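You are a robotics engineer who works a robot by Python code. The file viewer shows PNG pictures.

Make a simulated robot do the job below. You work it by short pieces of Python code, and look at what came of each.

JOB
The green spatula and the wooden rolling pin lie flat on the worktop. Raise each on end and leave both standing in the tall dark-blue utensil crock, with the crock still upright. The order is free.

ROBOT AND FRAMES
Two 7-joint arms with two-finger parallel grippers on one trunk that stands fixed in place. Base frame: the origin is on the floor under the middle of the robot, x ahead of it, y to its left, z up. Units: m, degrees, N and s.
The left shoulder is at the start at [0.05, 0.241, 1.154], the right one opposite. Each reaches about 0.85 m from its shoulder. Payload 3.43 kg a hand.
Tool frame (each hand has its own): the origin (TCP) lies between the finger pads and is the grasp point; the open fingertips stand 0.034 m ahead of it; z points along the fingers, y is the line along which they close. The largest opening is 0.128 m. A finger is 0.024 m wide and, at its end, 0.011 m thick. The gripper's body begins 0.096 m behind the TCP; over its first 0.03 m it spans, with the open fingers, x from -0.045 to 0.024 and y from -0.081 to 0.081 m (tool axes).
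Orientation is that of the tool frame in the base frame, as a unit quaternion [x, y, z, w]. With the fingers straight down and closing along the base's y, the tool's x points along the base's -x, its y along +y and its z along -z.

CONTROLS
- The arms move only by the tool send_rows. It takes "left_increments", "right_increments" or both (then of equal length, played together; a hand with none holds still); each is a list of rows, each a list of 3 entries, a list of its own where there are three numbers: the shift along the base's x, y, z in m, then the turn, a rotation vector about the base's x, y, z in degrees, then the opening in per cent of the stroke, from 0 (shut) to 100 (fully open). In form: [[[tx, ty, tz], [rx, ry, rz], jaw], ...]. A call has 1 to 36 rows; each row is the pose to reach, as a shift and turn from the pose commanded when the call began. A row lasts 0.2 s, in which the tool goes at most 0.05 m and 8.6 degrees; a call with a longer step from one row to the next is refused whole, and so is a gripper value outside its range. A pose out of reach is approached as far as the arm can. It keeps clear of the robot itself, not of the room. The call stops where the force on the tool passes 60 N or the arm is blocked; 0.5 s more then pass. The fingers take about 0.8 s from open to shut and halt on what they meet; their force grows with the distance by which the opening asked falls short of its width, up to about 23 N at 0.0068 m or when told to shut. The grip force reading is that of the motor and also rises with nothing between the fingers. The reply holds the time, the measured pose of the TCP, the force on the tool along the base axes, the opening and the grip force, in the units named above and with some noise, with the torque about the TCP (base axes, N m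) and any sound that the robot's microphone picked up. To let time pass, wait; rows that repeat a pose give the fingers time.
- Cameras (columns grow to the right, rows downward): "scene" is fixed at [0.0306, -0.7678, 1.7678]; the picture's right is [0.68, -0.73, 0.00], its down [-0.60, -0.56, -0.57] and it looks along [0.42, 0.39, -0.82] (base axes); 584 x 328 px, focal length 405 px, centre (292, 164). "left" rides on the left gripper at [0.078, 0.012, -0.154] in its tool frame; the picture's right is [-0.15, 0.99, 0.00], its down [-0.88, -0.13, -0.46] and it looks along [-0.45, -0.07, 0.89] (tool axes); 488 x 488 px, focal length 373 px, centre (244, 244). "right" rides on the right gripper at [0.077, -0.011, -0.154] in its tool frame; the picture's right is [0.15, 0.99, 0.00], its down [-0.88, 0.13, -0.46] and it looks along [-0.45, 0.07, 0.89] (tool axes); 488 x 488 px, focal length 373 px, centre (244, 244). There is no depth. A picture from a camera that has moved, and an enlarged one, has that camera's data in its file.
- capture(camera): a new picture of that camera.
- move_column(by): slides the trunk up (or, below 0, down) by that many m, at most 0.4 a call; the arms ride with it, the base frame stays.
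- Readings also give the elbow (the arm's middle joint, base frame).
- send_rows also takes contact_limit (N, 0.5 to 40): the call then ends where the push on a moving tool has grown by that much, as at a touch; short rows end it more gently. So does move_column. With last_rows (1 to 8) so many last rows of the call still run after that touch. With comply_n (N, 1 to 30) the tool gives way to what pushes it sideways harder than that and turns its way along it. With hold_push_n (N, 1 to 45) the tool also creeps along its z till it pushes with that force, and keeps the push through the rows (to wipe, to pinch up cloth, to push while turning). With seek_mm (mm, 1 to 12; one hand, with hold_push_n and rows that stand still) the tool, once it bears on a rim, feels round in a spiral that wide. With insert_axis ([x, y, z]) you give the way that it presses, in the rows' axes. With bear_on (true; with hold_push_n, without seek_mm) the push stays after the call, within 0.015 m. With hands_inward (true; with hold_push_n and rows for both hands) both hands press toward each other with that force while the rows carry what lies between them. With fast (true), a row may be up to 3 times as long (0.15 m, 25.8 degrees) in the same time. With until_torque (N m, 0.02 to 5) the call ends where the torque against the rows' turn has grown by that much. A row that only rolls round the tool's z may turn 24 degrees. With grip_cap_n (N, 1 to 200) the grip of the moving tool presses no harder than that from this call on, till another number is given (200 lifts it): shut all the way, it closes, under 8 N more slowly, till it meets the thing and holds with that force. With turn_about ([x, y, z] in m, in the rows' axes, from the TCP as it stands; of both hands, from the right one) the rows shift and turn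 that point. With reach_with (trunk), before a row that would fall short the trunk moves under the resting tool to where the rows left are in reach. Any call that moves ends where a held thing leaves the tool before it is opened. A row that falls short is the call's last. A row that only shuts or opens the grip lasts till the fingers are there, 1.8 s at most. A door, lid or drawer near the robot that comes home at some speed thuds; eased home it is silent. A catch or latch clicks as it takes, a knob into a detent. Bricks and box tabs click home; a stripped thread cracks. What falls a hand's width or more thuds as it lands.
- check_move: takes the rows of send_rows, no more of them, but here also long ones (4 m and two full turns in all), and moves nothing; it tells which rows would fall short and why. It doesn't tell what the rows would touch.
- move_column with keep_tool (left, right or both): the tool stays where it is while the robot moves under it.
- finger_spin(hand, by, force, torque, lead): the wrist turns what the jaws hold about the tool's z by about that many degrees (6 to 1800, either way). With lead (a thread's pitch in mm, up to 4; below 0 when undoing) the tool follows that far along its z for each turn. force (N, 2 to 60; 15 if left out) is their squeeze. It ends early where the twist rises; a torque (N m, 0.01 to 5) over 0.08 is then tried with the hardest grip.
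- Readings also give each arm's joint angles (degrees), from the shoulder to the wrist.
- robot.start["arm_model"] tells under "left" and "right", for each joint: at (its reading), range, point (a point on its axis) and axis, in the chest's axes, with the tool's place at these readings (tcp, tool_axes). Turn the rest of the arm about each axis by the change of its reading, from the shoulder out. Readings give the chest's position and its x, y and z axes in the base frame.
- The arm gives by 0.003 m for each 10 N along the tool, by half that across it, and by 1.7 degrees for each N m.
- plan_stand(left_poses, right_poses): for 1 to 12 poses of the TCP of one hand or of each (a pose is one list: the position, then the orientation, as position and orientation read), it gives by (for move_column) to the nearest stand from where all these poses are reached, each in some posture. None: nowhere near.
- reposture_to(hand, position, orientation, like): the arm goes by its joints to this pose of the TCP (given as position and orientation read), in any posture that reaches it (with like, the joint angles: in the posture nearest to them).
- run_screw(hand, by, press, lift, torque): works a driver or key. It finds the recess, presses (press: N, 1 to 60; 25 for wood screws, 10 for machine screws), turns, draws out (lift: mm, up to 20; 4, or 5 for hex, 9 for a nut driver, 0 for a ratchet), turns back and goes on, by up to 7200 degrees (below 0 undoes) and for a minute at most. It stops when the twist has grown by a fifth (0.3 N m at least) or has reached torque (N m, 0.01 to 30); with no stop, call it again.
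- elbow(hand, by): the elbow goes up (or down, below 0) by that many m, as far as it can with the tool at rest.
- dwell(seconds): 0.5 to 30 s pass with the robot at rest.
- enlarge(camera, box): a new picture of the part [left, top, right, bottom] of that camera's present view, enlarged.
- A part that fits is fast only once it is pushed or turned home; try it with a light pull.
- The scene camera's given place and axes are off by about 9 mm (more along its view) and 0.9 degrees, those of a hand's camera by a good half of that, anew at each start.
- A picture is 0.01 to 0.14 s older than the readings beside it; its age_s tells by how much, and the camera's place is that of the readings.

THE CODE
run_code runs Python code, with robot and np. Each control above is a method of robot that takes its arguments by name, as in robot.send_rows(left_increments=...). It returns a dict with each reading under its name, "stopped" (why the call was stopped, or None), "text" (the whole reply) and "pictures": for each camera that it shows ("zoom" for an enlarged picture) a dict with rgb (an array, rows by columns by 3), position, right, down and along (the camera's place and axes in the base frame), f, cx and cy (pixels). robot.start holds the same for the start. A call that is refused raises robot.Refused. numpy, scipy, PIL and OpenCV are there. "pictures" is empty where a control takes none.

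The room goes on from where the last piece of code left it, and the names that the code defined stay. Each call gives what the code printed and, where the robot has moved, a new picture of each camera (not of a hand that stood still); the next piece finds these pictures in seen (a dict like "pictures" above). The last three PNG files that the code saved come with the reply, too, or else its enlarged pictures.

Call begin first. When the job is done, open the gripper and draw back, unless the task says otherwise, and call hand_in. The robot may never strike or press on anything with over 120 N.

Request:
begin()

```text
The code runs in /workdir/runs/start0.
time: 0.0
left_position: [0.3713, -0.0426, 1.208]
left_orientation: [0.0, 1.0, 0.001, 0.0]
left_ft_force: [0.0, -0.9, 0.2]
left_wrist_torque: [-0.03, -0.02, 0.0]
left_grip_width: 0.1281
left_grip_force: 0.0
left_joint angles: [125.6, 1.5, -80.6, 72.1, -57.6, 108.6, -100.9]
left_elbow: [0.3011, 0.2273, 1.3373]
right_position: [0.3009, -0.3211, 1.192]
right_orientation: [-0.001, 1.0, 0.001, 0.0]
right_ft_force: [-0.1, 0.3, 0.4]
right_wrist_torque: [-0.01, 0.02, 0.01]
right_grip_width: 0.1279
right_grip_force: 0.1
right_joint angles: [1.8, 126.8, 32.5, 110.5, -42.3, 102.6, -143.4]
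right_elbow: [0.0624, -0.4828, 1.3501]
trunk travel left (down, up): [-0.325, 0.076]
chest position: [0.0003, -0.0003, 1.1534]
chest axes: [[1.0, 0.0, 0.0], [0.0, 1.0, 0.0], [0.0, 0.0, 1.0]]
at 0 s; pictures: scene, right, left
```

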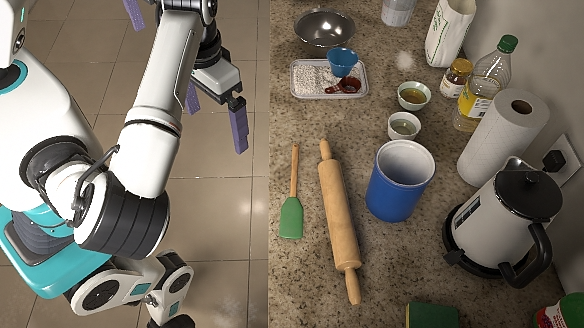

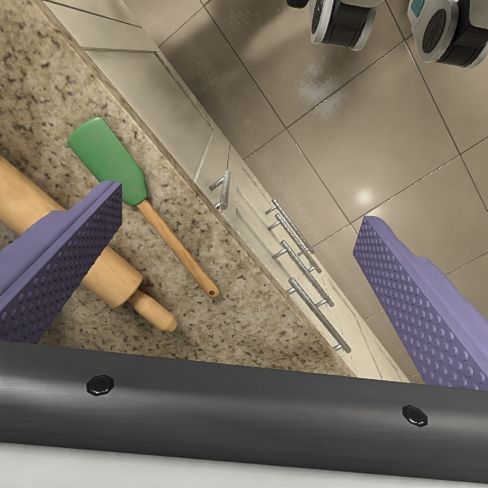

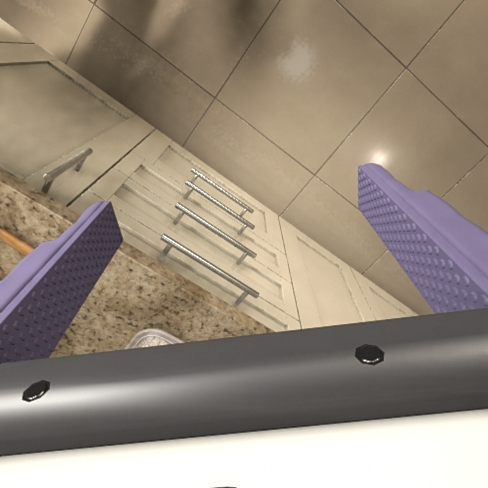

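```python
print(robot.start.keys())
for k,v in robot.start['pictures'].items():
    print(k,{a:b for a,b in v.items() if a!='rgb'})
print(robot.start['arm_model'])
print(robot.start['text'])
r=robot.enlarge(camera='scene',box=[260,110,470,320])
print({a:b for a,b in r['pictures']['zoom'].items() if a!='rgb'}, r['pictures']['zoom']['rgb'].shape)
```

```text
dict_keys(['stopped', 'text', 'time', 'left_position', 'left_orientation', 'left_ft_force', 'left_wrist_torque', 'left_grip_width', 'left_grip_force', 'left_joint angles', 'left_elbow', 'right_position', 'right_orientation', 'right_ft_force', 'right_wrist_torque', 'right_grip_width', 'right_grip_force', 'right_joint angles', 'right_elbow', 'trunk travel left (down, up)', 'chest position', 'chest axes', 'pictures', 'arm_model'])
scene {'position': array([ 0.0306, -0.7678,  1.7678]), 'right': array([ 0.6831, -0.7303,  0.    ]), 'down': array([-0.5997, -0.5609, -0.5707]), 'along': array([ 0.4168,  0.3899, -0.8211]), 'f': 405.3, 'cx': 292.0, 'cy': 164.0, 'age_s': 0.071}
right {'position': array([ 0.2248, -0.3323,  1.3451]), 'right': array([-0.1465,  0.9892,  0.0021]), 'down': array([0.8807, 0.1294, 0.4556]), 'along': array([ 0.4504,  0.0686, -0.8902]), 'f': 373.4, 'cx': 244.0, 'cy': 244.0, 'age_s': 0.069}
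left {'position': array([ 0.2931, -0.0312,  1.3609]), 'right': array([1.464e-01, 9.892e-01, 1.000e-04]), 'down': array([ 0.8805, -0.1304,  0.4558]), 'along': array([ 0.451 , -0.0667, -0.89  ]), 'f': 373.4, 'cx': 244.0, 'cy': 244.0, 'age_s': 0.089}
{'left': {'at': [125.6, 1.53, -80.58, 72.1, -57.57, 108.64, -100.89], 'range': [[-66.0, 170.0], [-23.0, 147.0], [-147.0, 147.0], [2.0, 144.0], [-164.0, 164.0], [-115.0, 115.0], [-172.0, 172.0]], 'point': [[0.05, 0.1768, 0.0], [0.05, 0.2412, 0.0], [0.1256, 0.2436, 0.0541], [0.3005, 0.2297, 0.1834], [0.3336, 0.147, 0.2243], [0.3703, -0.0428, 0.2896], [0.3703, -0.0428, 0.2346]], 'axis': [[0.0, -1.0, 0.0], [-0.5822, 0.0, 0.8131], [-0.8128, -0.0268, -0.582], [0.5779, -0.1636, -0.7995], [-0.1796, 0.9302, -0.3201], [0.9819, 0.1896, 0.0001], [-0.0002, 0.0005, 1.0]], 'slides': [False, False, False, False, False, False, False], 'tcp': [0.3703, -0.0429, 0.0536], 'tool_axes': [[-1.0, -0.0007, -0.0002], [-0.0007, 1.0, -0.0005], [0.0002, -0.0005, -1.0]]}, 'right': {'at': [1.81, 126.79, 32.52, 110.45, -42.34, 102.64, -143.44], 'range': [[-66.0, 170.0], [-23.0, 147.0], [-147.0, 147.0], [2.0, 144.0], [-164.0, 164.0], [-115.0, 115.0], [-172.0, 172.0]], 'point': [[0.05, -0.1767, 0.0], [0.05, -0.2411, 0.0], [0.0482, -0.3156, 0.0557], [0.0607, -0.483, 0.1947], [0.1414, -0.4399, 0.2302], [0.3012, -0.3213, 0.2748], [0.3012, -0.3212, 0.2198]], 'axis': [[0.0, -1.0, 0.0], [-0.9995, 0.0, -0.0316], [-0.019, -0.8008, 0.5986], [-0.5587, 0.505, 0.6579], [0.7835, 0.5815, 0.219], [-0.5962, 0.8029, 0.001], [-0.0004, 0.001, -1.0]], 'slides': [False, False, False, False, False, False, False], 'tcp': [0.3011, -0.321, 0.0388], 'tool_axes': [[-1.0, -0.0007, 0.0004], [-0.0007, 1.0, 0.001], [-0.0004, 0.001, -1.0]]}}
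time: 0.0
left_position: [0.3713, -0.0426, 1.208]
left_orientation: [0.0, 1.0, 0.001, 0.0]
left_ft_force: [0.0, -0.9, 0.2]
left_wrist_torque: [-0.03, -0.02, 0.0]
left_grip_width: 0.1281
left_grip_force: 0.0
left_joint angles: [125.6, 1.5, -80.6, 72.1, -57.6, 108.6, -100.9]
left_elbow: [0.3011, 0.2273, 1.3373]
right_position: [0.3009, -0.3211, 1.192]
right_orientation: [-0.001, 1.0, 0.001, 0.0]
right_ft_force: [-0.1, 0.3, 0.4]
right_wrist_torque: [-0.01, 0.02, 0.01]
right_grip_width: 0.1279
right_grip_force: 0.1
right_joint angles: [1.8, 126.8, 32.5, 110.5, -42.3, 102.6, -143.4]
right_elbow: [0.0624, -0.4828, 1.3501]
trunk travel left (down, up): [-0.325, 0.076]
chest position: [0.0003, -0.0003, 1.1534]
chest axes: [[1.0, 0.0, 0.0], [0.0, 1.0, 0.0], [0.0, 0.0, 1.0]]
{'position': array([ 0.0306, -0.7678,  1.7678]), 'right': array([ 0.6831, -0.7303,  0.    ]), 'down': array([-0.5997, -0.5609, -0.5707]), 'along': array([ 0.4168,  0.3899, -0.8211]), 'f': 633.0, 'cx': 178.0, 'cy': 84.3, 'age_s': 0.071} (328, 584, 3)
at 0 s; pictures: 002_zoom.png
```

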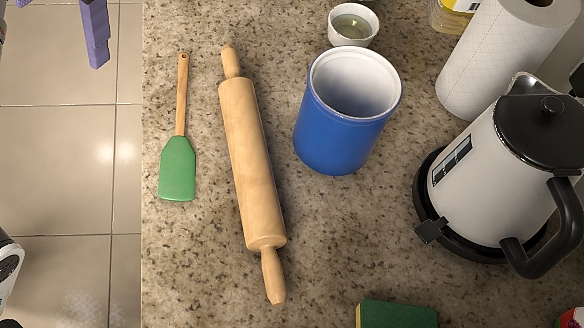

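```python
from PIL import Image, ImageDraw
from scipy.spatial.transform import Rotation as R
np.set_printoptions(precision=4,suppress=True)
S0=robot.start['pictures']
def ray(c,u,v):
    d=c['along']+c['right']*(u-c['cx'])/c['f']+c['down']*(v-c['cy'])/c['f']
    return np.array(c['position']),d/np.linalg.norm(d)
def onz(c,u,v,z):
    p,d=ray(c,u,v); return p+d*(z-p[2])/d[2]
def tri(*obs):
    A=np.zeros((3,3));b=np.zeros(3)
    rs=[ray(*o) for o in obs]
    for p,d in rs:
        M=np.eye(3)-np.outer(d,d);A+=M;b+=M@p
    x=np.linalg.solve(A,b)
    return x,[round(float(np.linalg.norm(np.cross(x-p,d))),4) for p,d in rs]
def proj(c,P):
    q=np.array(P)-c['position']; z=q@c['along']
    return np.array([c['cx']+c['f']*(q@c['right'])/z,c['cy']+c['f']*(q@c['down'])/z])
def save(c,name,box=None,s=2):
    im=Image.fromarray(np.asarray(c['rgb']).astype(np.uint8))
    if box: im=im.crop(box)
    im=im.resize((im.width*s,im.height*s),Image.LANCZOS); im.save(name)
Z0=r['pictures']['zoom']
print('spat hole',tri((Z0,184,56.5),(S0['right'],213,293)))
print('blade corner',tri((Z0,158.5,197),(S0['right'],100,118)))
print('blade corner2',tri((Z0,194,200),(S0['right'],68,142)))
print('neck',tri((Z0,180,136),(S0['right'],142,202)))
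print('pin end',tri((Z0,227,47),(S0['right'],173,326)))
save(S0['scene'],'a.png',None,2)
save(S0['right'],'b.png',None,2)
```

```text
spat hole (array([ 0.5146, -0.3315,  0.9205]), [0.0048, 0.0048])
blade corner (array([ 0.3052, -0.4785,  0.9122]), [0.0064, 0.0064])
blade corner2 (array([ 0.3388, -0.5177,  0.9069]), [0.0061, 0.0061])
neck (array([ 0.3994, -0.4308,  0.9138]), [0.0043, 0.0043])
pin end (array([ 0.5665, -0.3799,  0.938 ]), [0.0033, 0.0033])
at 0 s; pictures: a.png, b.png
```

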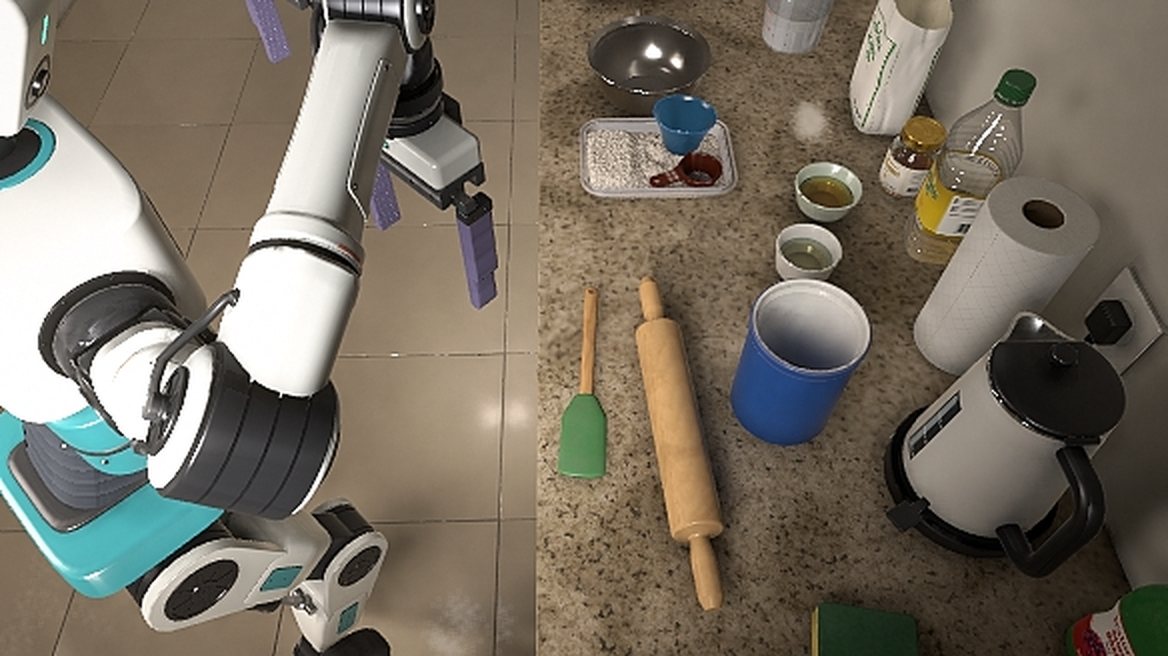

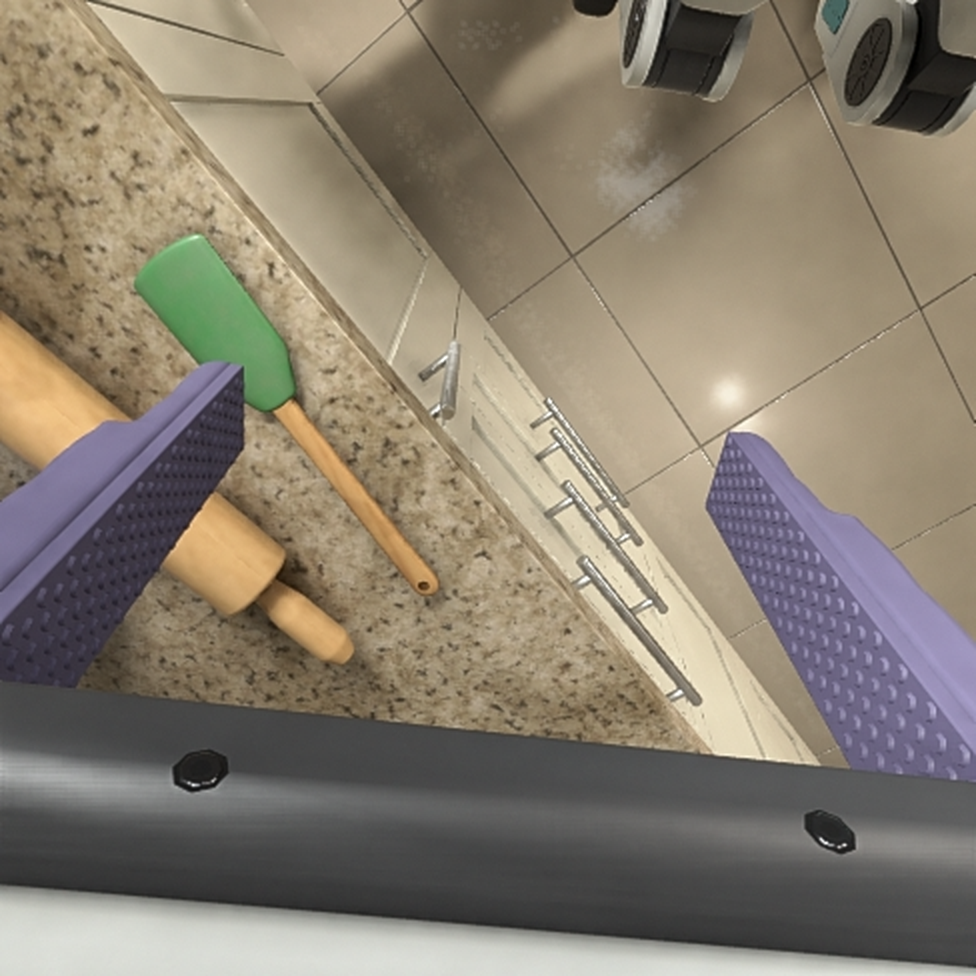

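```python
C=S0['scene']
zt=0.908
for n,(u,v),z in [('pin far end',(227,47),zt+.03),('pin near end',(278,302),zt+.03),('barrel far',(236,82),zt+.03),('barrel near',(266,241),zt+.03),
 ('sp top',(184,53),zt+.006),('sp neck',(180,136),zt+.006),('sp end',(176,200),zt+.003),('crock bottom front',(333,175),zt),('crock bottom left',(293,137),zt),('edge1',(142,50),zt),('edge2',(142,300),zt)]:
    print(n,onz(Z0,u,v,z))
for h in [0.14,0.15,0.16,0.17,0.18,0.19,0.2]:
    pts=np.array([onz(Z0,u,v,zt+h) for u,v in [(308,80),(402,88),(353,45.5),(358,121)]])
    print(h,pts.mean(0),np.linalg.norm(pts[0]-pts[1]),np.linalg.norm(pts[2]-pts[3]))
for n,(u,v),z in [('kettle lid',(532,178),zt+.24),('kettle base',(490,245),zt),('paper top',(521,107),zt+.24),('paper base',(481,165),zt),('bottle top',(508,42),zt+.27),('ramekin',(404,126),zt+.04),('sponge',(432,315),zt+.03),('tray',(330,80),zt+.02),('cup',(342,57),zt+.06)]:
    print(n,onz(C,u,v,z))
r=robot.enlarge(camera='scene',box=[350,125,450,230])
Z1=r['pictures']['zoom']
```

```text
pin far end [ 0.5628 -0.3817  0.938 ]
pin near end [ 0.2904 -0.7012  0.938 ]
barrel far [ 0.5185 -0.4385  0.938 ]
barrel near [ 0.3439 -0.6389  0.938 ]
sp top [ 0.5183 -0.3255  0.914 ]
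sp neck [ 0.3946 -0.4315  0.914 ]
sp end [ 0.313  -0.4996  0.911 ]
crock bottom front [ 0.505  -0.6433  0.908 ]
crock bottom left [ 0.5166 -0.5594  0.908 ]
edge1 [ 0.4772 -0.2653  0.908 ]
edge2 [ 0.1776 -0.5644  0.908 ]
0.14 [ 0.5656 -0.6037  1.048 ] 0.12877673458870653 0.12855973838962248
0.15 [ 0.5582 -0.606   1.058 ] 0.12698767186866328 0.12677369034308703
0.16 [ 0.5507 -0.6083  1.068 ] 0.12519860914862005 0.12498764229655164
0.17 [ 0.5433 -0.6105  1.078 ] 0.12340954642857697 0.12320159425001617
0.18 [ 0.5359 -0.6128  1.088 ] 0.12162048370853383 0.12141554620348066
0.19 [ 0.5284 -0.6151  1.098 ] 0.11983142098849059 0.1196294981569453
0.2 [ 0.521  -0.6174  1.108 ] 0.11804235826844742 0.11784345011040975
kettle lid [ 0.6207 -0.8134  1.148 ]
kettle base [ 0.6104 -0.8404  0.908 ]
paper top [ 0.7728 -0.7208  1.148 ]
paper base [ 0.7977 -0.7177  0.908 ]
bottle top [ 0.9039 -0.6138  1.178 ]
ramekin [ 0.7374 -0.5108  0.948 ]
sponge [ 0.3752 -0.8251  0.938 ]
tray [ 0.7537 -0.2448  0.928 ]
cup [ 0.8172 -0.2335  0.968 ]
at 0 s; pictures: 003_zoom.png
```

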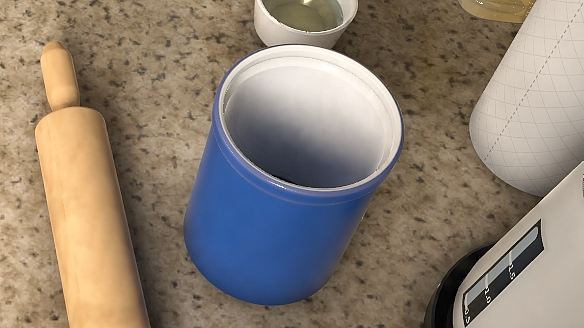

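```python
st={'last':robot.start,'jaw':100.0}
def cur():
    l=st['last']; return np.array(l['right_position']),R.from_quat(l['right_orientation'])
def ori(x,z):
    z=np.array(z,float);z/=np.linalg.norm(z);x=np.array(x,float);x-=z*(x@z);x/=np.linalg.norm(x)
    return R.from_matrix(np.column_stack([x,np.cross(z,x),z]))
def az(d): return np.array([np.cos(np.radians(d)),np.sin(np.radians(d)),0])
UP=np.array([0,0,1.])
def rows_to(p,Rt,jaw=None,step=0.03,astep=6,base=None,ease=True):
    p0,R0=base if base is not None else st['cmd']
    jaw=st['jaw'] if jaw is None else jaw
    dp=np.array(p)-p0; rv=(Rt*R0.inv()).as_rotvec(degrees=True)
    n=max(np.linalg.norm(dp)/step,np.linalg.norm(rv)/astep,1)
    if ease and n>2:
        n=int(np.ceil(n*1.25)); n=min(n,36)
        t=np.arange(1,n+1)/n
        f=0.5*t+0.5*(3*t*t-2*t**3)
    else:
        n=min(int(np.ceil(n)),36); f=np.arange(1,n+1)/n
    return [[(dp*k).tolist(),(rv*k).tolist(),float(jaw)] for k in f]
def show(r):
    print('t',r['time'],'stop',r['stopped'],'p',r['right_position'],'q',r['right_orientation'],'F',r['right_ft_force'],'T',r['right_wrist_torque'],'w',r['right_grip_width'],'gf',r['right_grip_force'],'J',r['right_joint angles'],'elb',r['right_elbow'])
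    extra=[l for l in r['text'].split('\n') if not l.startswith(('left_','right_','time','chest','trunk'))]
    if extra: print(extra)
def go(p,Rt=None,jaw=None,step=0.03,astep=6,ease=True,**kw):
    if Rt is None: Rt=st['cmd'][1]
    rows=rows_to(p,Rt,jaw,step,astep,ease=ease)
    r=robot.send_rows(right_increments=rows,**kw)
    st['last']=r
    if jaw is not None: st['jaw']=jaw
    pm,Rm=cur()
    if r['stopped'] or np.linalg.norm(pm-np.array(p))>0.006 or np.degrees((Rm*Rt.inv()).magnitude())>2.5:
        st['cmd']=(pm,Rm); print('!! not at target')
    else: st['cmd']=(np.array(p,float),Rt)
    show(r); return r
def chk(poses):
    p0,R0=st['cmd']
    rows=[[(np.array(p)-p0).tolist(),(Rt*R0.inv()).as_rotvec(degrees=True).tolist(),st['jaw']] for p,Rt in poses]
    r=robot.check_move(right_increments=rows); print(r['text']); return r
st['cmd']=cur()
RA=ori(az(49.5),-UP)
RH=ori(UP,az(-36))
RV=ori(UP,az(20))
r=chk([([0.40,-0.45,1.22],ori(az(115),-UP)),([0.50,-0.48,1.22],RA),([0.435,-0.53,1.1],RA),([0.435,-0.53,0.95],RA),([0.435,-0.53,1.2],RA),([0.48,-0.52,1.35],RV),([0.555,-0.61,1.35],RH),([0.555,-0.61,1.14],RH)])
print({k:v for k,v in r.items() if k not in('text','pictures')})
r=robot.enlarge(camera='scene',box=[160,20,280,165])
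```

```text
right hand would fall short: row 7, 8 (row 7: the arm is stretched; short by 0.102 m and 273.0 degrees; another posture of the arm reaches the last pose; with reach_with the robot looks for a place from which the rows are in reach)
{'stopped': None, 'right hand would fall short': 'row 7, 8 (row 7: the arm is stretched; short by 0.102 m and 273.0 degrees; another posture of the arm reaches the last pose; with reach_with the robot looks for a place from which the rows are in reach)'}
at 0 s; pictures: scene, 005_zoom.png
```

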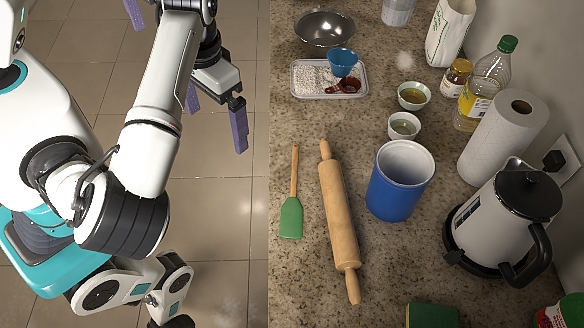

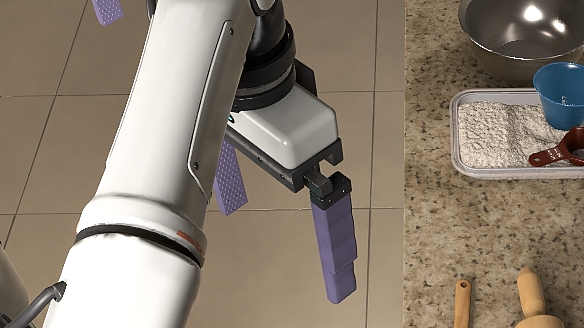

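```python
r=go([0.47,-0.50,1.24],RA)
```

```text
t 6.0 stop None p [0.4689, -0.4993, 1.2417] q [0.909, 0.416, 0.0, 0.0] F [0.0, 0.0, -0.6] T [0.01, -0.03, 0.02] w 0.1279 gf 0.1 J [-31.8, 147.1, 15.7, 38.8, -38.3, 108.5, -66.4] elb [0.2058, -0.4034, 1.3679]
["right joints allow a turn about the tool's z of: [230.0, -110.0]"]
at 6 s; pictures: scene, right
```

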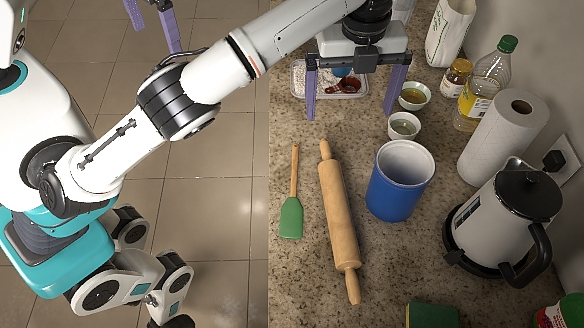

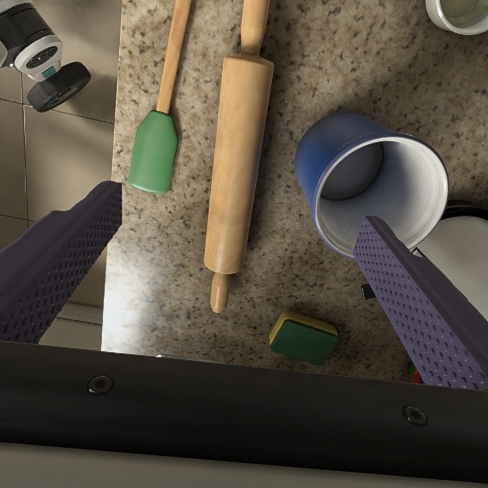

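```python
V1=seen['right']; 
save(V1,'v1.png',None,2)
r=go([0.56,-0.52,1.20],RA)
V2=robot.capture(camera='right')['pictures']['right']
save(V2,'v2.png',None,2)
print({a:b for a,b in V1.items() if a!='rgb'});print({a:b for a,b in V2.items() if a!='rgb'})
```

```text
!! not at target
t 7.2 stop None p [0.5024, -0.5043, 1.2252] q [0.909, 0.417, 0.0, 0.001] F [0.1, 0.7, 0.4] T [0.01, 0.03, -0.01] w 0.1279 gf 0.1 J [-47.9, 146.9, 44.6, 20.5, -60.1, 115.5, -69.2] elb [0.2605, -0.3971, 1.3207]
['right hand out of reach, approached as far as the arm can: row 3 (row 3: joint 2, 6 at its end (1 is at the shoulder); short by 0.027 m and 0.0 degrees)', "right joints allow a turn about the tool's z of: [240.0, -100.0]"]
{'position': array([ 0.5099, -0.4342,  1.3947]), 'right': array([ 0.8443, -0.536 ,  0.0007]), 'down': array([-0.4775, -0.7514,  0.4555]), 'along': array([-0.2436, -0.3849, -0.8903]), 'f': 373.4, 'cx': 244.0, 'cy': 244.0, 'age_s': 0.081}
{'position': array([ 0.5448, -0.4393,  1.3797]), 'right': array([ 0.846 , -0.5332,  0.0008]), 'down': array([-0.4745, -0.752 ,  0.4576]), 'along': array([-0.2434, -0.3876, -0.8892]), 'f': 373.4, 'cx': 244.0, 'cy': 244.0, 'age_s': 0.083}
at 7 s; pictures: scene, right, v1.png, v2.png
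```

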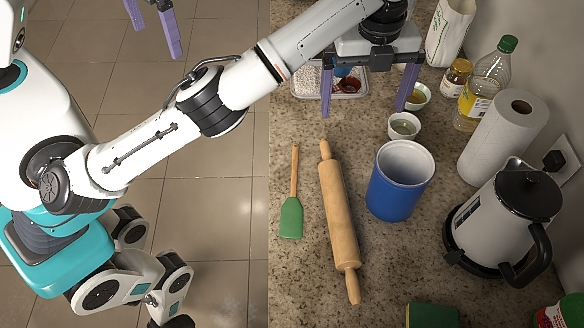

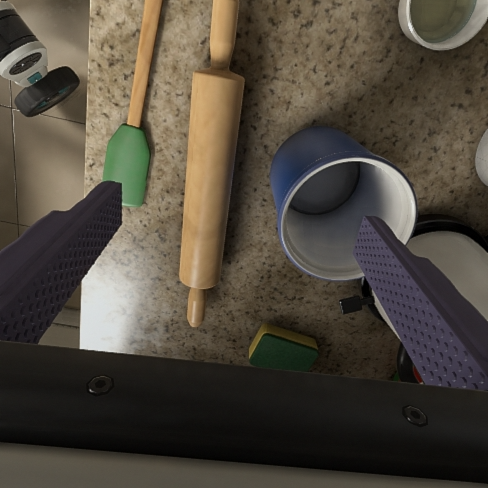

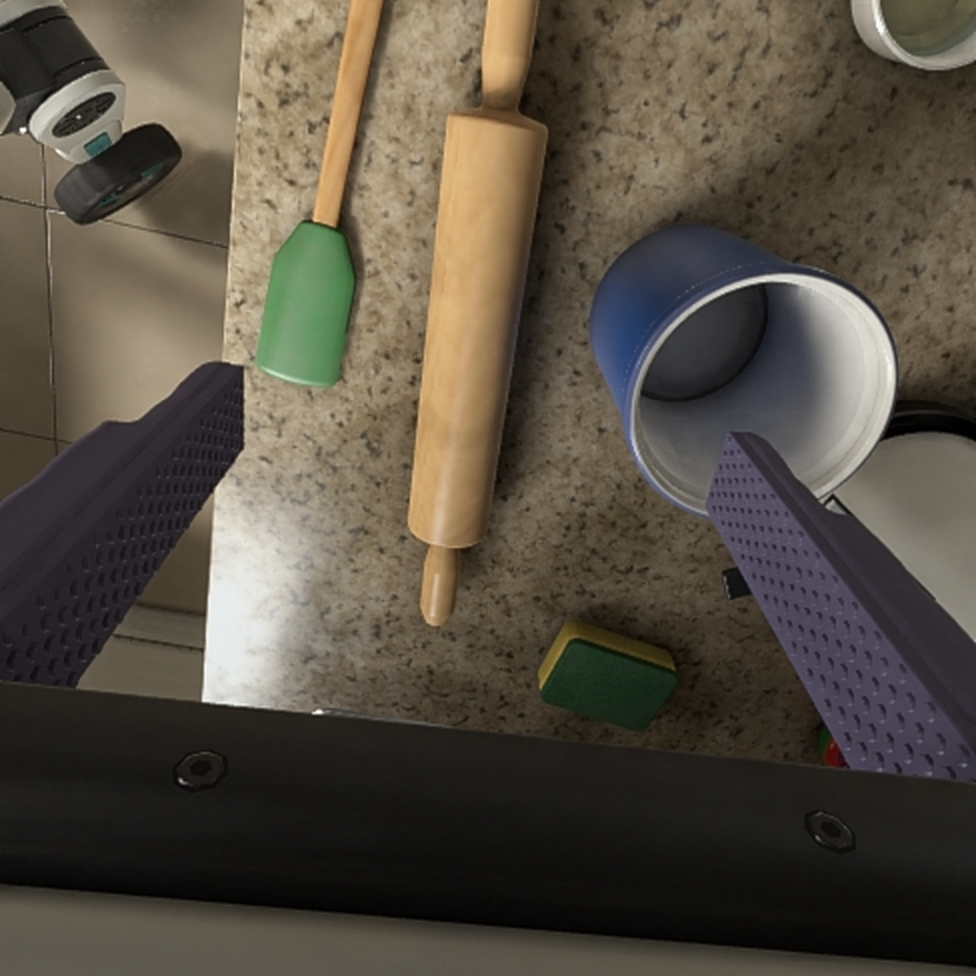

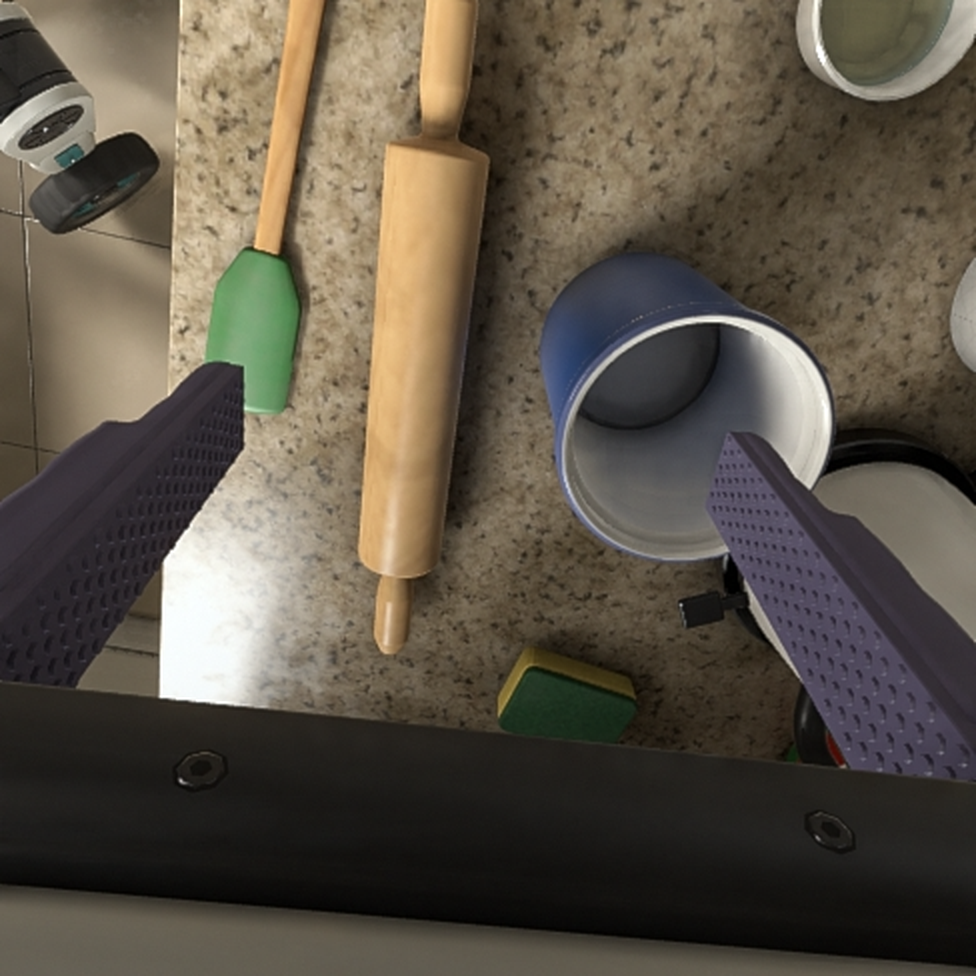

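```python
r=go([0.44,-0.46,1.15],RA)
V3=robot.capture(camera='right')['pictures']['right']
save(V3,'v3.png',None,2)
```

```text
t 8.6 stop None p [0.4404, -0.4629, 1.1505] q [0.907, 0.421, 0.003, 0.001] F [0.0, 0.4, -0.2] T [0.0, 0.02, -0.01] w 0.1279 gf 0.0 J [-28.1, 123.8, 40.2, 76.3, -62.4, 102.7, -40.6] elb [0.1489, -0.4905, 1.3085]
["right joints allow a turn about the tool's z of: [230.0, -130.0]"]
at 9 s; pictures: scene, right, v3.png
```

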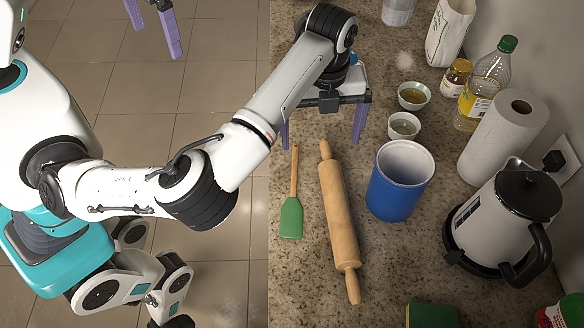

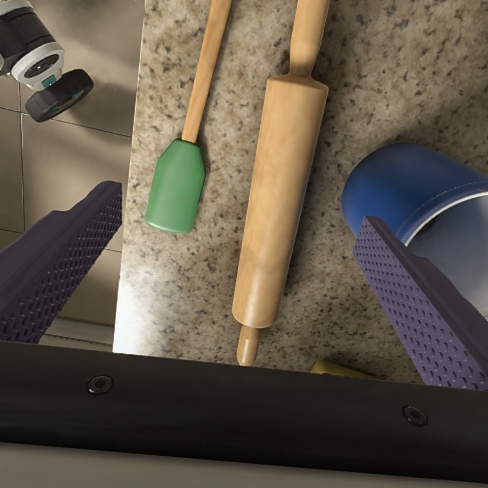

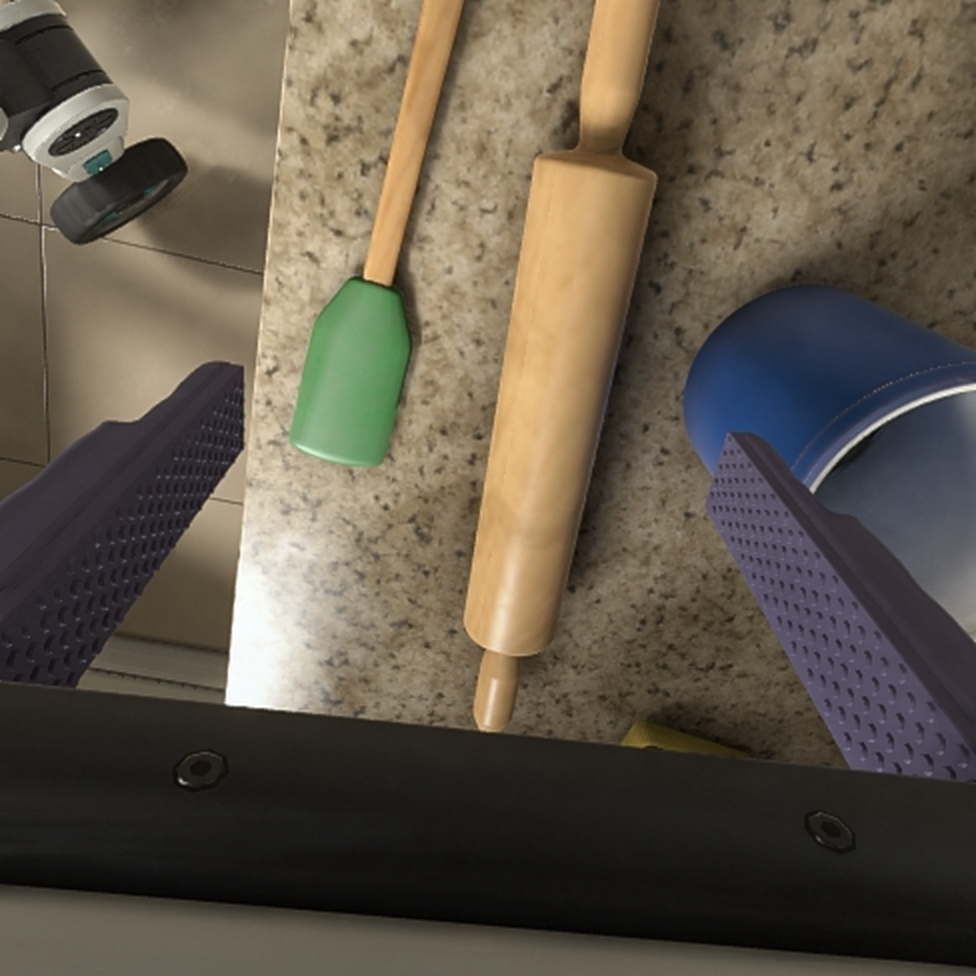

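```python
import cv2
from scipy.optimize import least_squares
V0=S0['right']
h=lambda c,u,v:(c,u/2,v/2)
print('neck',tri(h(V0,284,405),h(V1,326,224),h(V2,267,251),h(V3,378,283)))
print('neck (no V0)',tri(h(V1,326,224),h(V2,267,251),h(V3,378,283)))
print('pin near tip',tri(h(V1,434,621),h(V2,389,650),h(V3,491,727)))
for nm,obs in [('bar far L',[h(V1,447,118),h(V2,386,146),h(V3,535,160)]),('bar far R',[h(V1,548,128),h(V2,489,158),h(V3,657,176)]),('bar near L',[h(V1,408,525),h(V2,359,553),h(V3,465,626)]),('bar near R',[h(V1,486,534),h(V2,440,563),h(V3,553,640)])]:
    print(nm,tri(*obs))
# feature matching for the table
sift=cv2.SIFT_create(4000)
def match(A,B):
    ga=cv2.cvtColor(np.asarray(A['rgb']).astype(np.uint8),cv2.COLOR_RGB2GRAY);gb=cv2.cvtColor(np.asarray(B['rgb']).astype(np.uint8),cv2.COLOR_RGB2GRAY)
    ka,da=sift.detectAndCompute(ga,None);kb,db=sift.detectAndCompute(gb,None)
    ms=cv2.BFMatcher().knnMatch(da,db,k=2);out=[]
    for m,n in ms:
        if m.distance<0.7*n.distance:
            x,e=tri((A,*ka[m.queryIdx].pt),(B,*kb[m.trainIdx].pt))
            if e[0]<0.008 and 0.85<x[2]<0.95: out.append([*x,e[0]])
    return np.array(out)
for A,B,n in [(V1,V3,'13'),(V2,V3,'23'),(V0,V3,'03'),(V0,V2,'02'),(V1,V2,'12')]:
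    o=match(A,B); print(n,len(o),np.median(o,0) if len(o) else None, np.std(o[:,2]) if len(o) else None)
# rim (outer edge of white ring)
rim={1:[(770,273),(700,295),(650,345),(632,410),(650,465),(690,503),(850,292),(885,330),(896,380),(880,440)],
     2:[(715,315),(640,336),(585,385),(563,450),(580,510),(630,548),(690,559),(790,340),(822,385),(831,430)],
     3:[(975,384),(900,408),(850,445),(813,488)]}
Vs={1:V1,2:V2,3:V3}
def res(x):
    return [np.linalg.norm(onz(Vs[k],u/2,v/2,x[2])[:2]-x[:2])-x[3] for k in rim for u,v in rim[k]]
s=least_squares(res,[0.555,-0.61,1.07,0.06]);print('rim',s.x,np.abs(s.fun).max())
```

```text
neck (array([ 0.3965, -0.4331,  0.9298]), [0.0057, 0.0025, 0.0025, 0.0008])
neck (no V0) (array([ 0.3941, -0.4351,  0.9232]), [0.0004, 0.0007, 0.0009])
pin near tip (array([ 0.2908, -0.7056,  0.9382]), [0.001, 0.0023, 0.0026])
bar far L (array([ 0.4885, -0.4269,  0.9398]), [0.0006, 0.0007, 0.0012])
bar far R (array([ 0.5321, -0.4612,  0.9408]), [0.0001, 0.0008, 0.0007])
bar near L (array([ 0.3239, -0.6245,  0.9424]), [0.0005, 0.0009, 0.0012])
bar near R (array([ 0.3649, -0.6614,  0.9413]), [0.0011, 0.0009, 0.0007])
13 201 [ 0.426  -0.4532  0.9063  0.0006] 0.005889185008633351
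23 200 [ 0.4405 -0.4515  0.9115  0.0008] 0.0061000114218489
03 56 [ 0.3923 -0.4179  0.9238  0.0019] 0.0012982434643095191
02 51 [ 0.4005 -0.3991  0.9231  0.0029] 0.00035566627102285073
12 230 [ 0.4407 -0.475   0.9172  0.0002] 0.007345572025090615
rim [ 0.5512 -0.6057  1.0705  0.0598] 0.002096370719657896
at 9 s; pictures: none, as the robot has not moved
```

```python
PC=np.array([0.4274,-0.5435,0.940]); A=az(50.2); N=np.array([A[1],-A[0],0])
RA=ori(A,-UP)
r=go([0.44,-0.52,1.15],RA,jaw=62)
r=robot.dwell(seconds=0.7); st['last']=r; show(r)
r=robot.enlarge(camera='scene',box=[270,60,430,190])
Z2=r['pictures']['zoom']
im=Image.fromarray(np.asarray(Z2['rgb']).astype(np.uint8)).resize((1168,656),Image.LANCZOS);d=ImageDraw.Draw(im)
p,Rm=cur()
for y in (-0.081,-0.06,0.06,0.081):
    for x in (-0.045,0.024):
        u,v=proj(Z2,p+Rm.apply([x,y,-0.096]))*2; d.ellipse([u-3,v-3,u+3,v+3],fill='red')
for y in (-0.04,0.04):
    u,v=proj(Z2,p+Rm.apply([-0.012,y,0.034]))*2; d.ellipse([u-3,v-3,u+3,v+3],fill='yellow')
im.save('a.png')
```

```text
t 9.7 stop None p [0.4389, -0.524, 1.1523] q [0.905, 0.424, 0.003, 0.001] F [0.4, 0.4, 1.3] T [-0.01, -0.01, -0.01] w 0.0792 gf 0.0 J [-29.1, 123.0, 38.0, 66.2, -65.0, 104.5, -52.2] elb [0.1521, -0.4953, 1.3029]
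["right joints allow a turn about the tool's z of: [240.0, -120.0]"]
t 10.4 stop None p [0.439, -0.5239, 1.1521] q [0.905, 0.424, 0.003, 0.001] F [0.9, 0.1, -1.0] T [-0.01, -0.02, -0.02] w 0.0792 gf 0.2 J [-29.1, 122.9, 38.0, 66.2, -65.0, 104.5, -52.2] elb [0.1521, -0.4953, 1.3029]
at 10 s; pictures: scene, right, a.png
```

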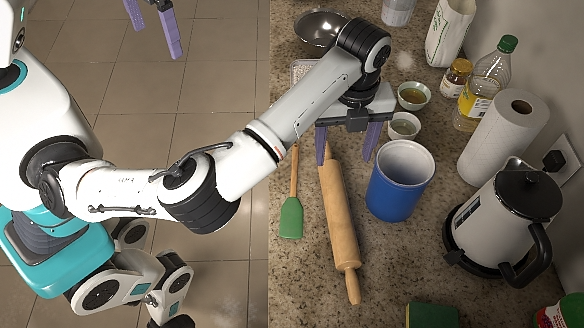

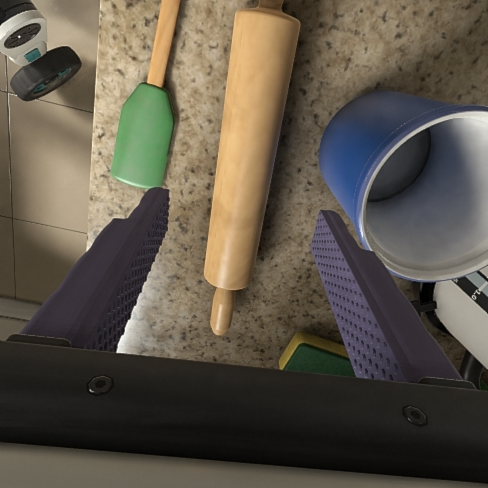

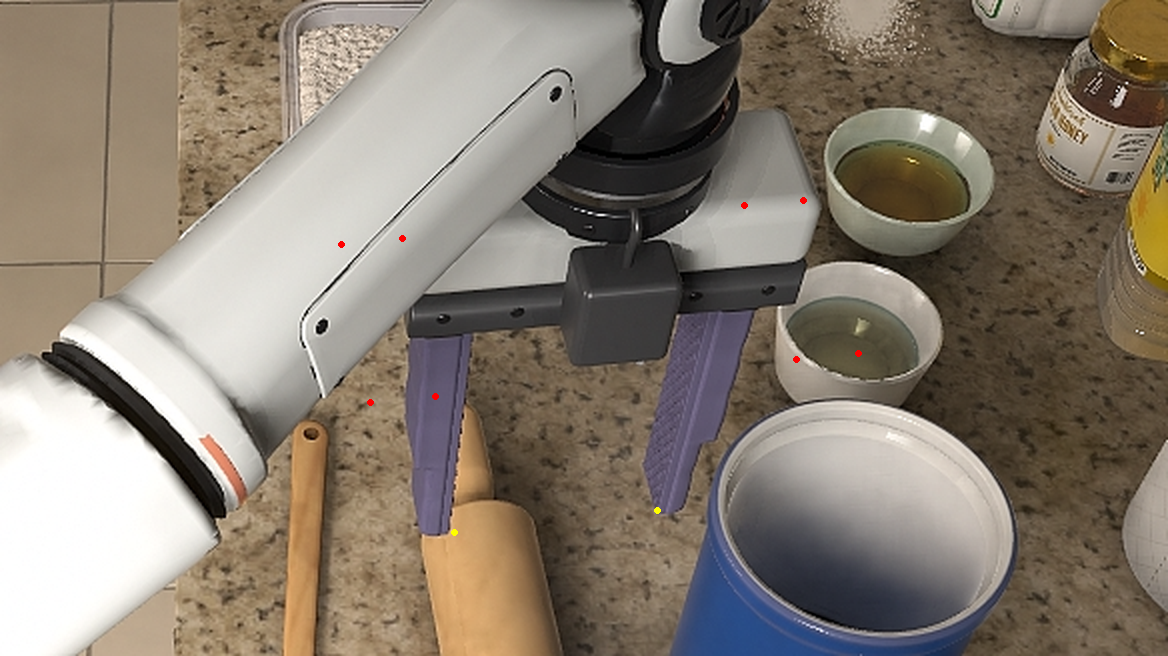

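```python
def pit(azd,pitch):  # pitch 0: fingers down, x along azimuth; 90: fingers level, x up
    a=az(azd);c,s=np.cos(np.radians(pitch)),np.sin(np.radians(pitch))
    return ori(a*c+UP*s,-UP*c+a*s)
t=np.radians(6); fz=-UP*np.cos(t)+N*np.sin(t)
RG=ori(A,fz)
G=PC+0.008*A-0.014*fz
print(G)
chk([(G-0.1*fz,RG),(G,RG),(G-0.2*fz,RG),([0.44,-0.52,1.26],pit(20,35)),([0.46,-0.53,1.33],pit(-10,65)),([0.48,-0.55,1.35],pit(-36,90)),([0.551,-0.606,1.35],pit(-36,90)),([0.551,-0.606,1.14],pit(-36,90)),([0.58,-0.63,1.14],pit(-36,75)),([0.48,-0.55,1.16],pit(-36,75))])
r=go(G-0.08*fz,RG)
V4=robot.capture(camera='right')['pictures']['right']
def overlay(c,pts,name,s=2):
    im=Image.fromarray(np.asarray(c['rgb']).astype(np.uint8));im=im.resize((im.width*s,im.height*s),Image.LANCZOS);d=ImageDraw.Draw(im)
    for P in pts:
        u,v=proj(c,P)*s; d.ellipse([u-2,v-2,u+2,v+2],fill='red')
    im.save(name)
CR=np.array([0.5512,-0.6057,1.0705])
ring=[CR+0.0598*az(k) for k in range(0,360,10)]
overlay(V4,ring+[PC+A*k+N*j for k in np.linspace(-0.13,0.13,11) for j in (-0.0278,0,0.0278)],'a.png')
```

```text
[ 0.4314 -0.5364  0.9539]
right hand would fall short: row 8, 9 (row 8: joint 5 at its end (1 is at the shoulder); short by 0.103 m and 0.0 degrees; another posture of the arm reaches the last pose; with reach_with the robot looks for a place from which the rows are in reach)
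t 11.8 stop None p [0.4257, -0.5306, 1.0333] q [0.904, 0.424, 0.024, 0.048] F [0.8, 0.5, -0.4] T [-0.02, 0.02, -0.02] w 0.0792 gf 0.1 J [-25.5, 106.2, 32.1, 89.1, -80.0, 91.4, -42.9] elb [0.107, -0.5375, 1.2325]
["right joints allow a turn about the tool's z of: [240.0, -130.0]"]
at 12 s; pictures: scene, right, a.png
```

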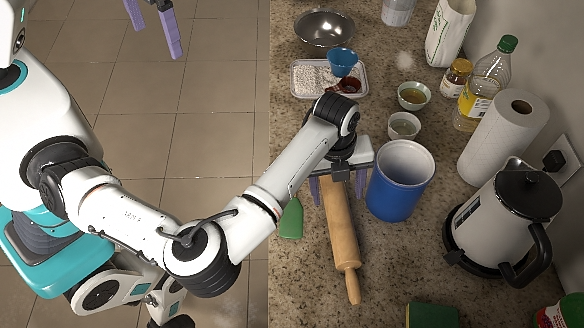

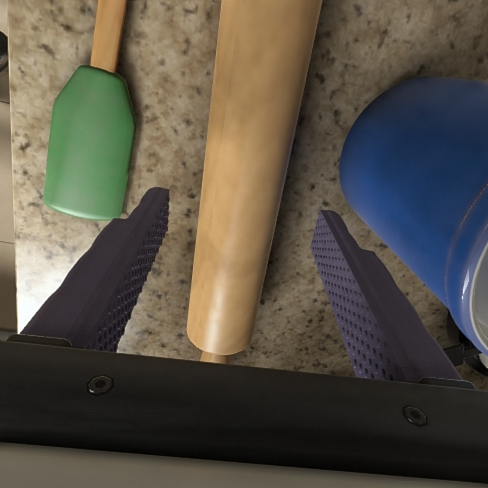

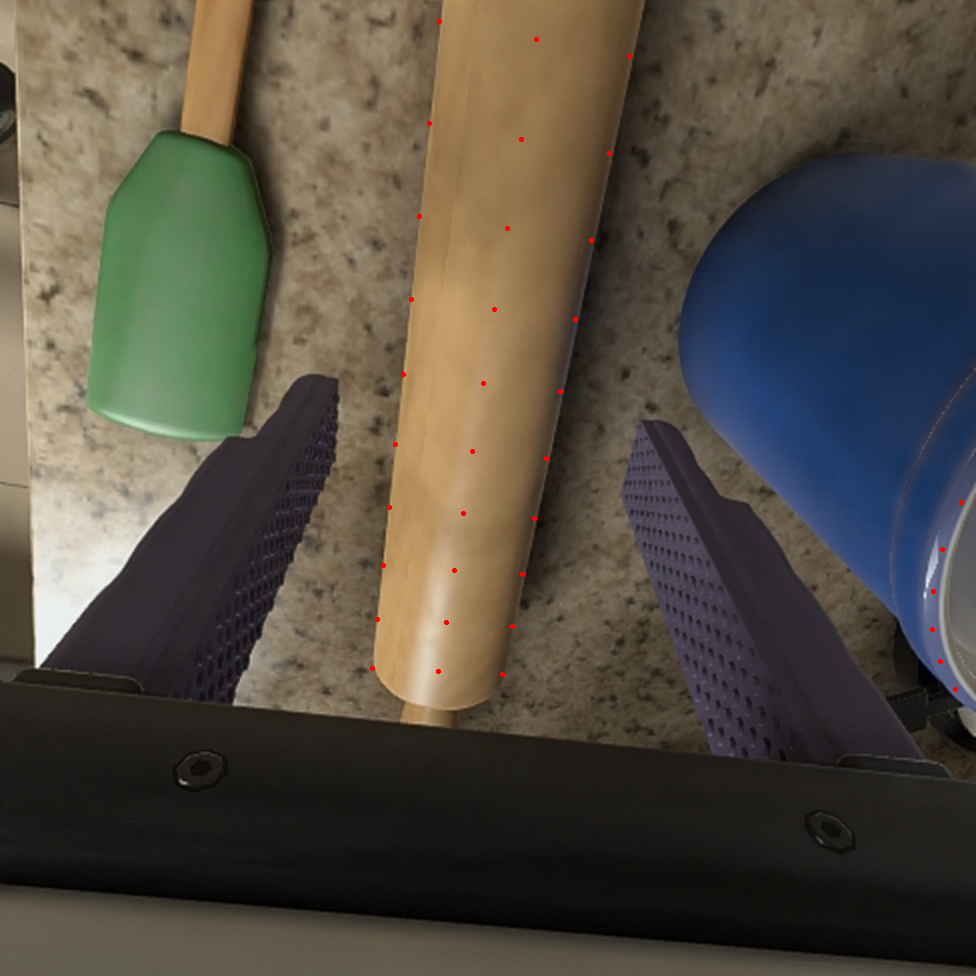

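```python
for a_ in (-10,5,20,35):
    print(a_)
    d_=az(a_)
    chk([(G,RG),(G-0.2*fz,RG),([0.44,-0.53,1.26],pit((100+a_)/3,35)),([0.46,-0.55,1.33],pit((50+2*a_)/3,65)),([0.49,-0.57,1.35],pit(a_,90)),([0.551,-0.606,1.35],pit(a_,90)),([0.551,-0.606,1.14],pit(a_,90)),(np.array([0.551,-0.606,1.14])+0.04*d_,pit(a_,75)),(np.array([0.551,-0.606,1.16])-0.08*d_,pit(a_,75))])
```

```text
-10
every row is in reach
5
every row is in reach
20
every row is in reach
35
right hand would fall short: row 6 (row 6: the arm is stretched; short by 0.01 m and 0.0 degrees; another posture of the arm reaches the last pose; with reach_with the robot looks for a place from which the rows are in reach)
at 12 s; pictures: scene
```

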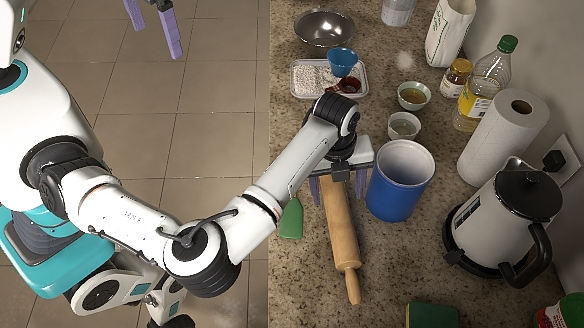

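```python
r=go(G-0.03*fz,RG,step=0.01,contact_limit=4)
if not r['stopped']: r=go(G,RG,step=0.004,contact_limit=4)
r=robot.enlarge(camera='scene',box=[280,130,440,250])
```

```text
t 14.3 stop None p [0.4299, -0.5349, 0.9833] q [0.904, 0.424, 0.024, 0.048] F [-0.6, 1.1, 1.3] T [-0.01, -0.05, -0.01] w 0.0792 gf 0.1 J [-29.9, 104.7, 29.2, 90.0, -81.7, 84.2, -42.9] elb [0.111, -0.5365, 1.2221]
["right joints allow a turn about the tool's z of: [210.0, -130.0]"]
t 16.7 stop None p [0.4314, -0.5386, 0.9537] q [0.904, 0.424, 0.024, 0.048] F [-0.3, -0.3, -0.6] T [0.01, -0.03, 0.0] w 0.0792 gf 0.0 J [-34.3, 103.9, 29.8, 90.1, -83.0, 80.4, -42.8] elb [0.111, -0.5415, 1.2123]
["right joints allow a turn about the tool's z of: [210.0, -130.0]"]
at 17 s; pictures: scene, right, 030_zoom.png
```

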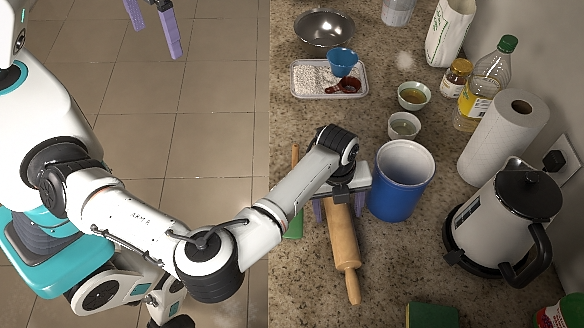

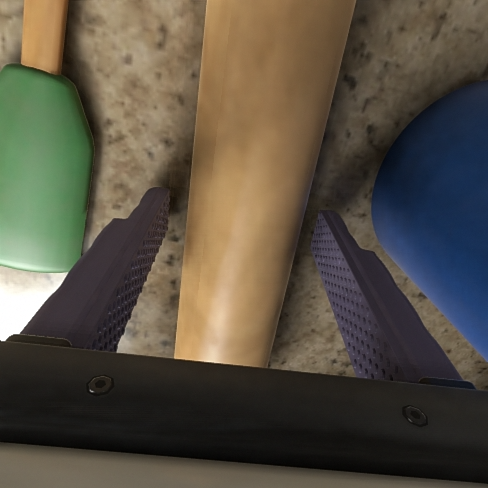

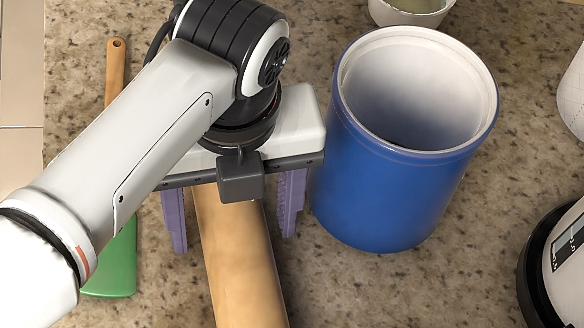

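```python
r=go(G-0.010*UP,RG,step=0.001,ease=False,contact_limit=2.5)
p,Rm=cur(); print('low tip',p+Rm.apply([0,-0.0396-0.011,0.034]))
G2=np.array([G[0],G[1],p[2]+0.003])
r=go(G2,RG)
def grip(j,n=1,**kw):
    r=robot.send_rows(right_increments=[[[0,0,0],[0,0,0],j]]*n,**kw); st['last']=r; st['jaw']=j; show(r); return r
r=robot.send_rows(right_increments=[[[0,0,0],[0,0,0],j] for j in (56,51,47,44,41,37,30,0,0,0)]); st['last']=r; st['jaw']=0; show(r)
```

```text
!! not at target
t 18.7 stop stopped in row 8 (right hand): the force on the tool changed by as much as was asked; the commanded pose now lies on the row's line, as far along as the tool got p [0.4304, -0.5389, 0.9498] q [0.904, 0.424, 0.023, 0.048] F [0.2, -0.2, -1.1] T [0.02, 0.03, 0.01] w 0.0792 gf 0.0 J [-34.8, 103.9, 29.5, 90.2, -83.1, 79.8, -42.7] elb [0.111, -0.5431, 1.2105]
["right joints allow a turn about the tool's z of: [220.0, -130.0]", "stopped in row 8 (right hand): the force on the tool changed by as much as was asked; the commanded pose now lies on the row's line, as far along as the tool got"]
low tip [ 0.3945 -0.509   0.9106]
t 19.3 stop None p [0.4309, -0.5378, 0.9517] q [0.904, 0.424, 0.024, 0.048] F [0.7, -0.3, -0.2] T [-0.01, 0.0, -0.01] w 0.0792 gf 0.0 J [-34.6, 104.2, 29.6, 90.4, -82.9, 79.9, -42.3] elb [0.1106, -0.5395, 1.2121]
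["right joints allow a turn about the tool's z of: [210.0, -130.0]"]
t 22.1 stop None p [0.4321, -0.5371, 0.9519] q [0.904, 0.425, 0.023, 0.045] F [0.4, -0.6, -0.4] T [-0.01, -0.01, 0.02] w 0.0556 gf 22.6 J [-35.0, 104.6, 29.6, 89.8, -82.2, 79.9, -42.7] elb [0.1117, -0.5435, 1.217]
["right joints allow a turn about the tool's z of: [210.0, -130.0]"]
at 22 s; pictures: scene, right
```

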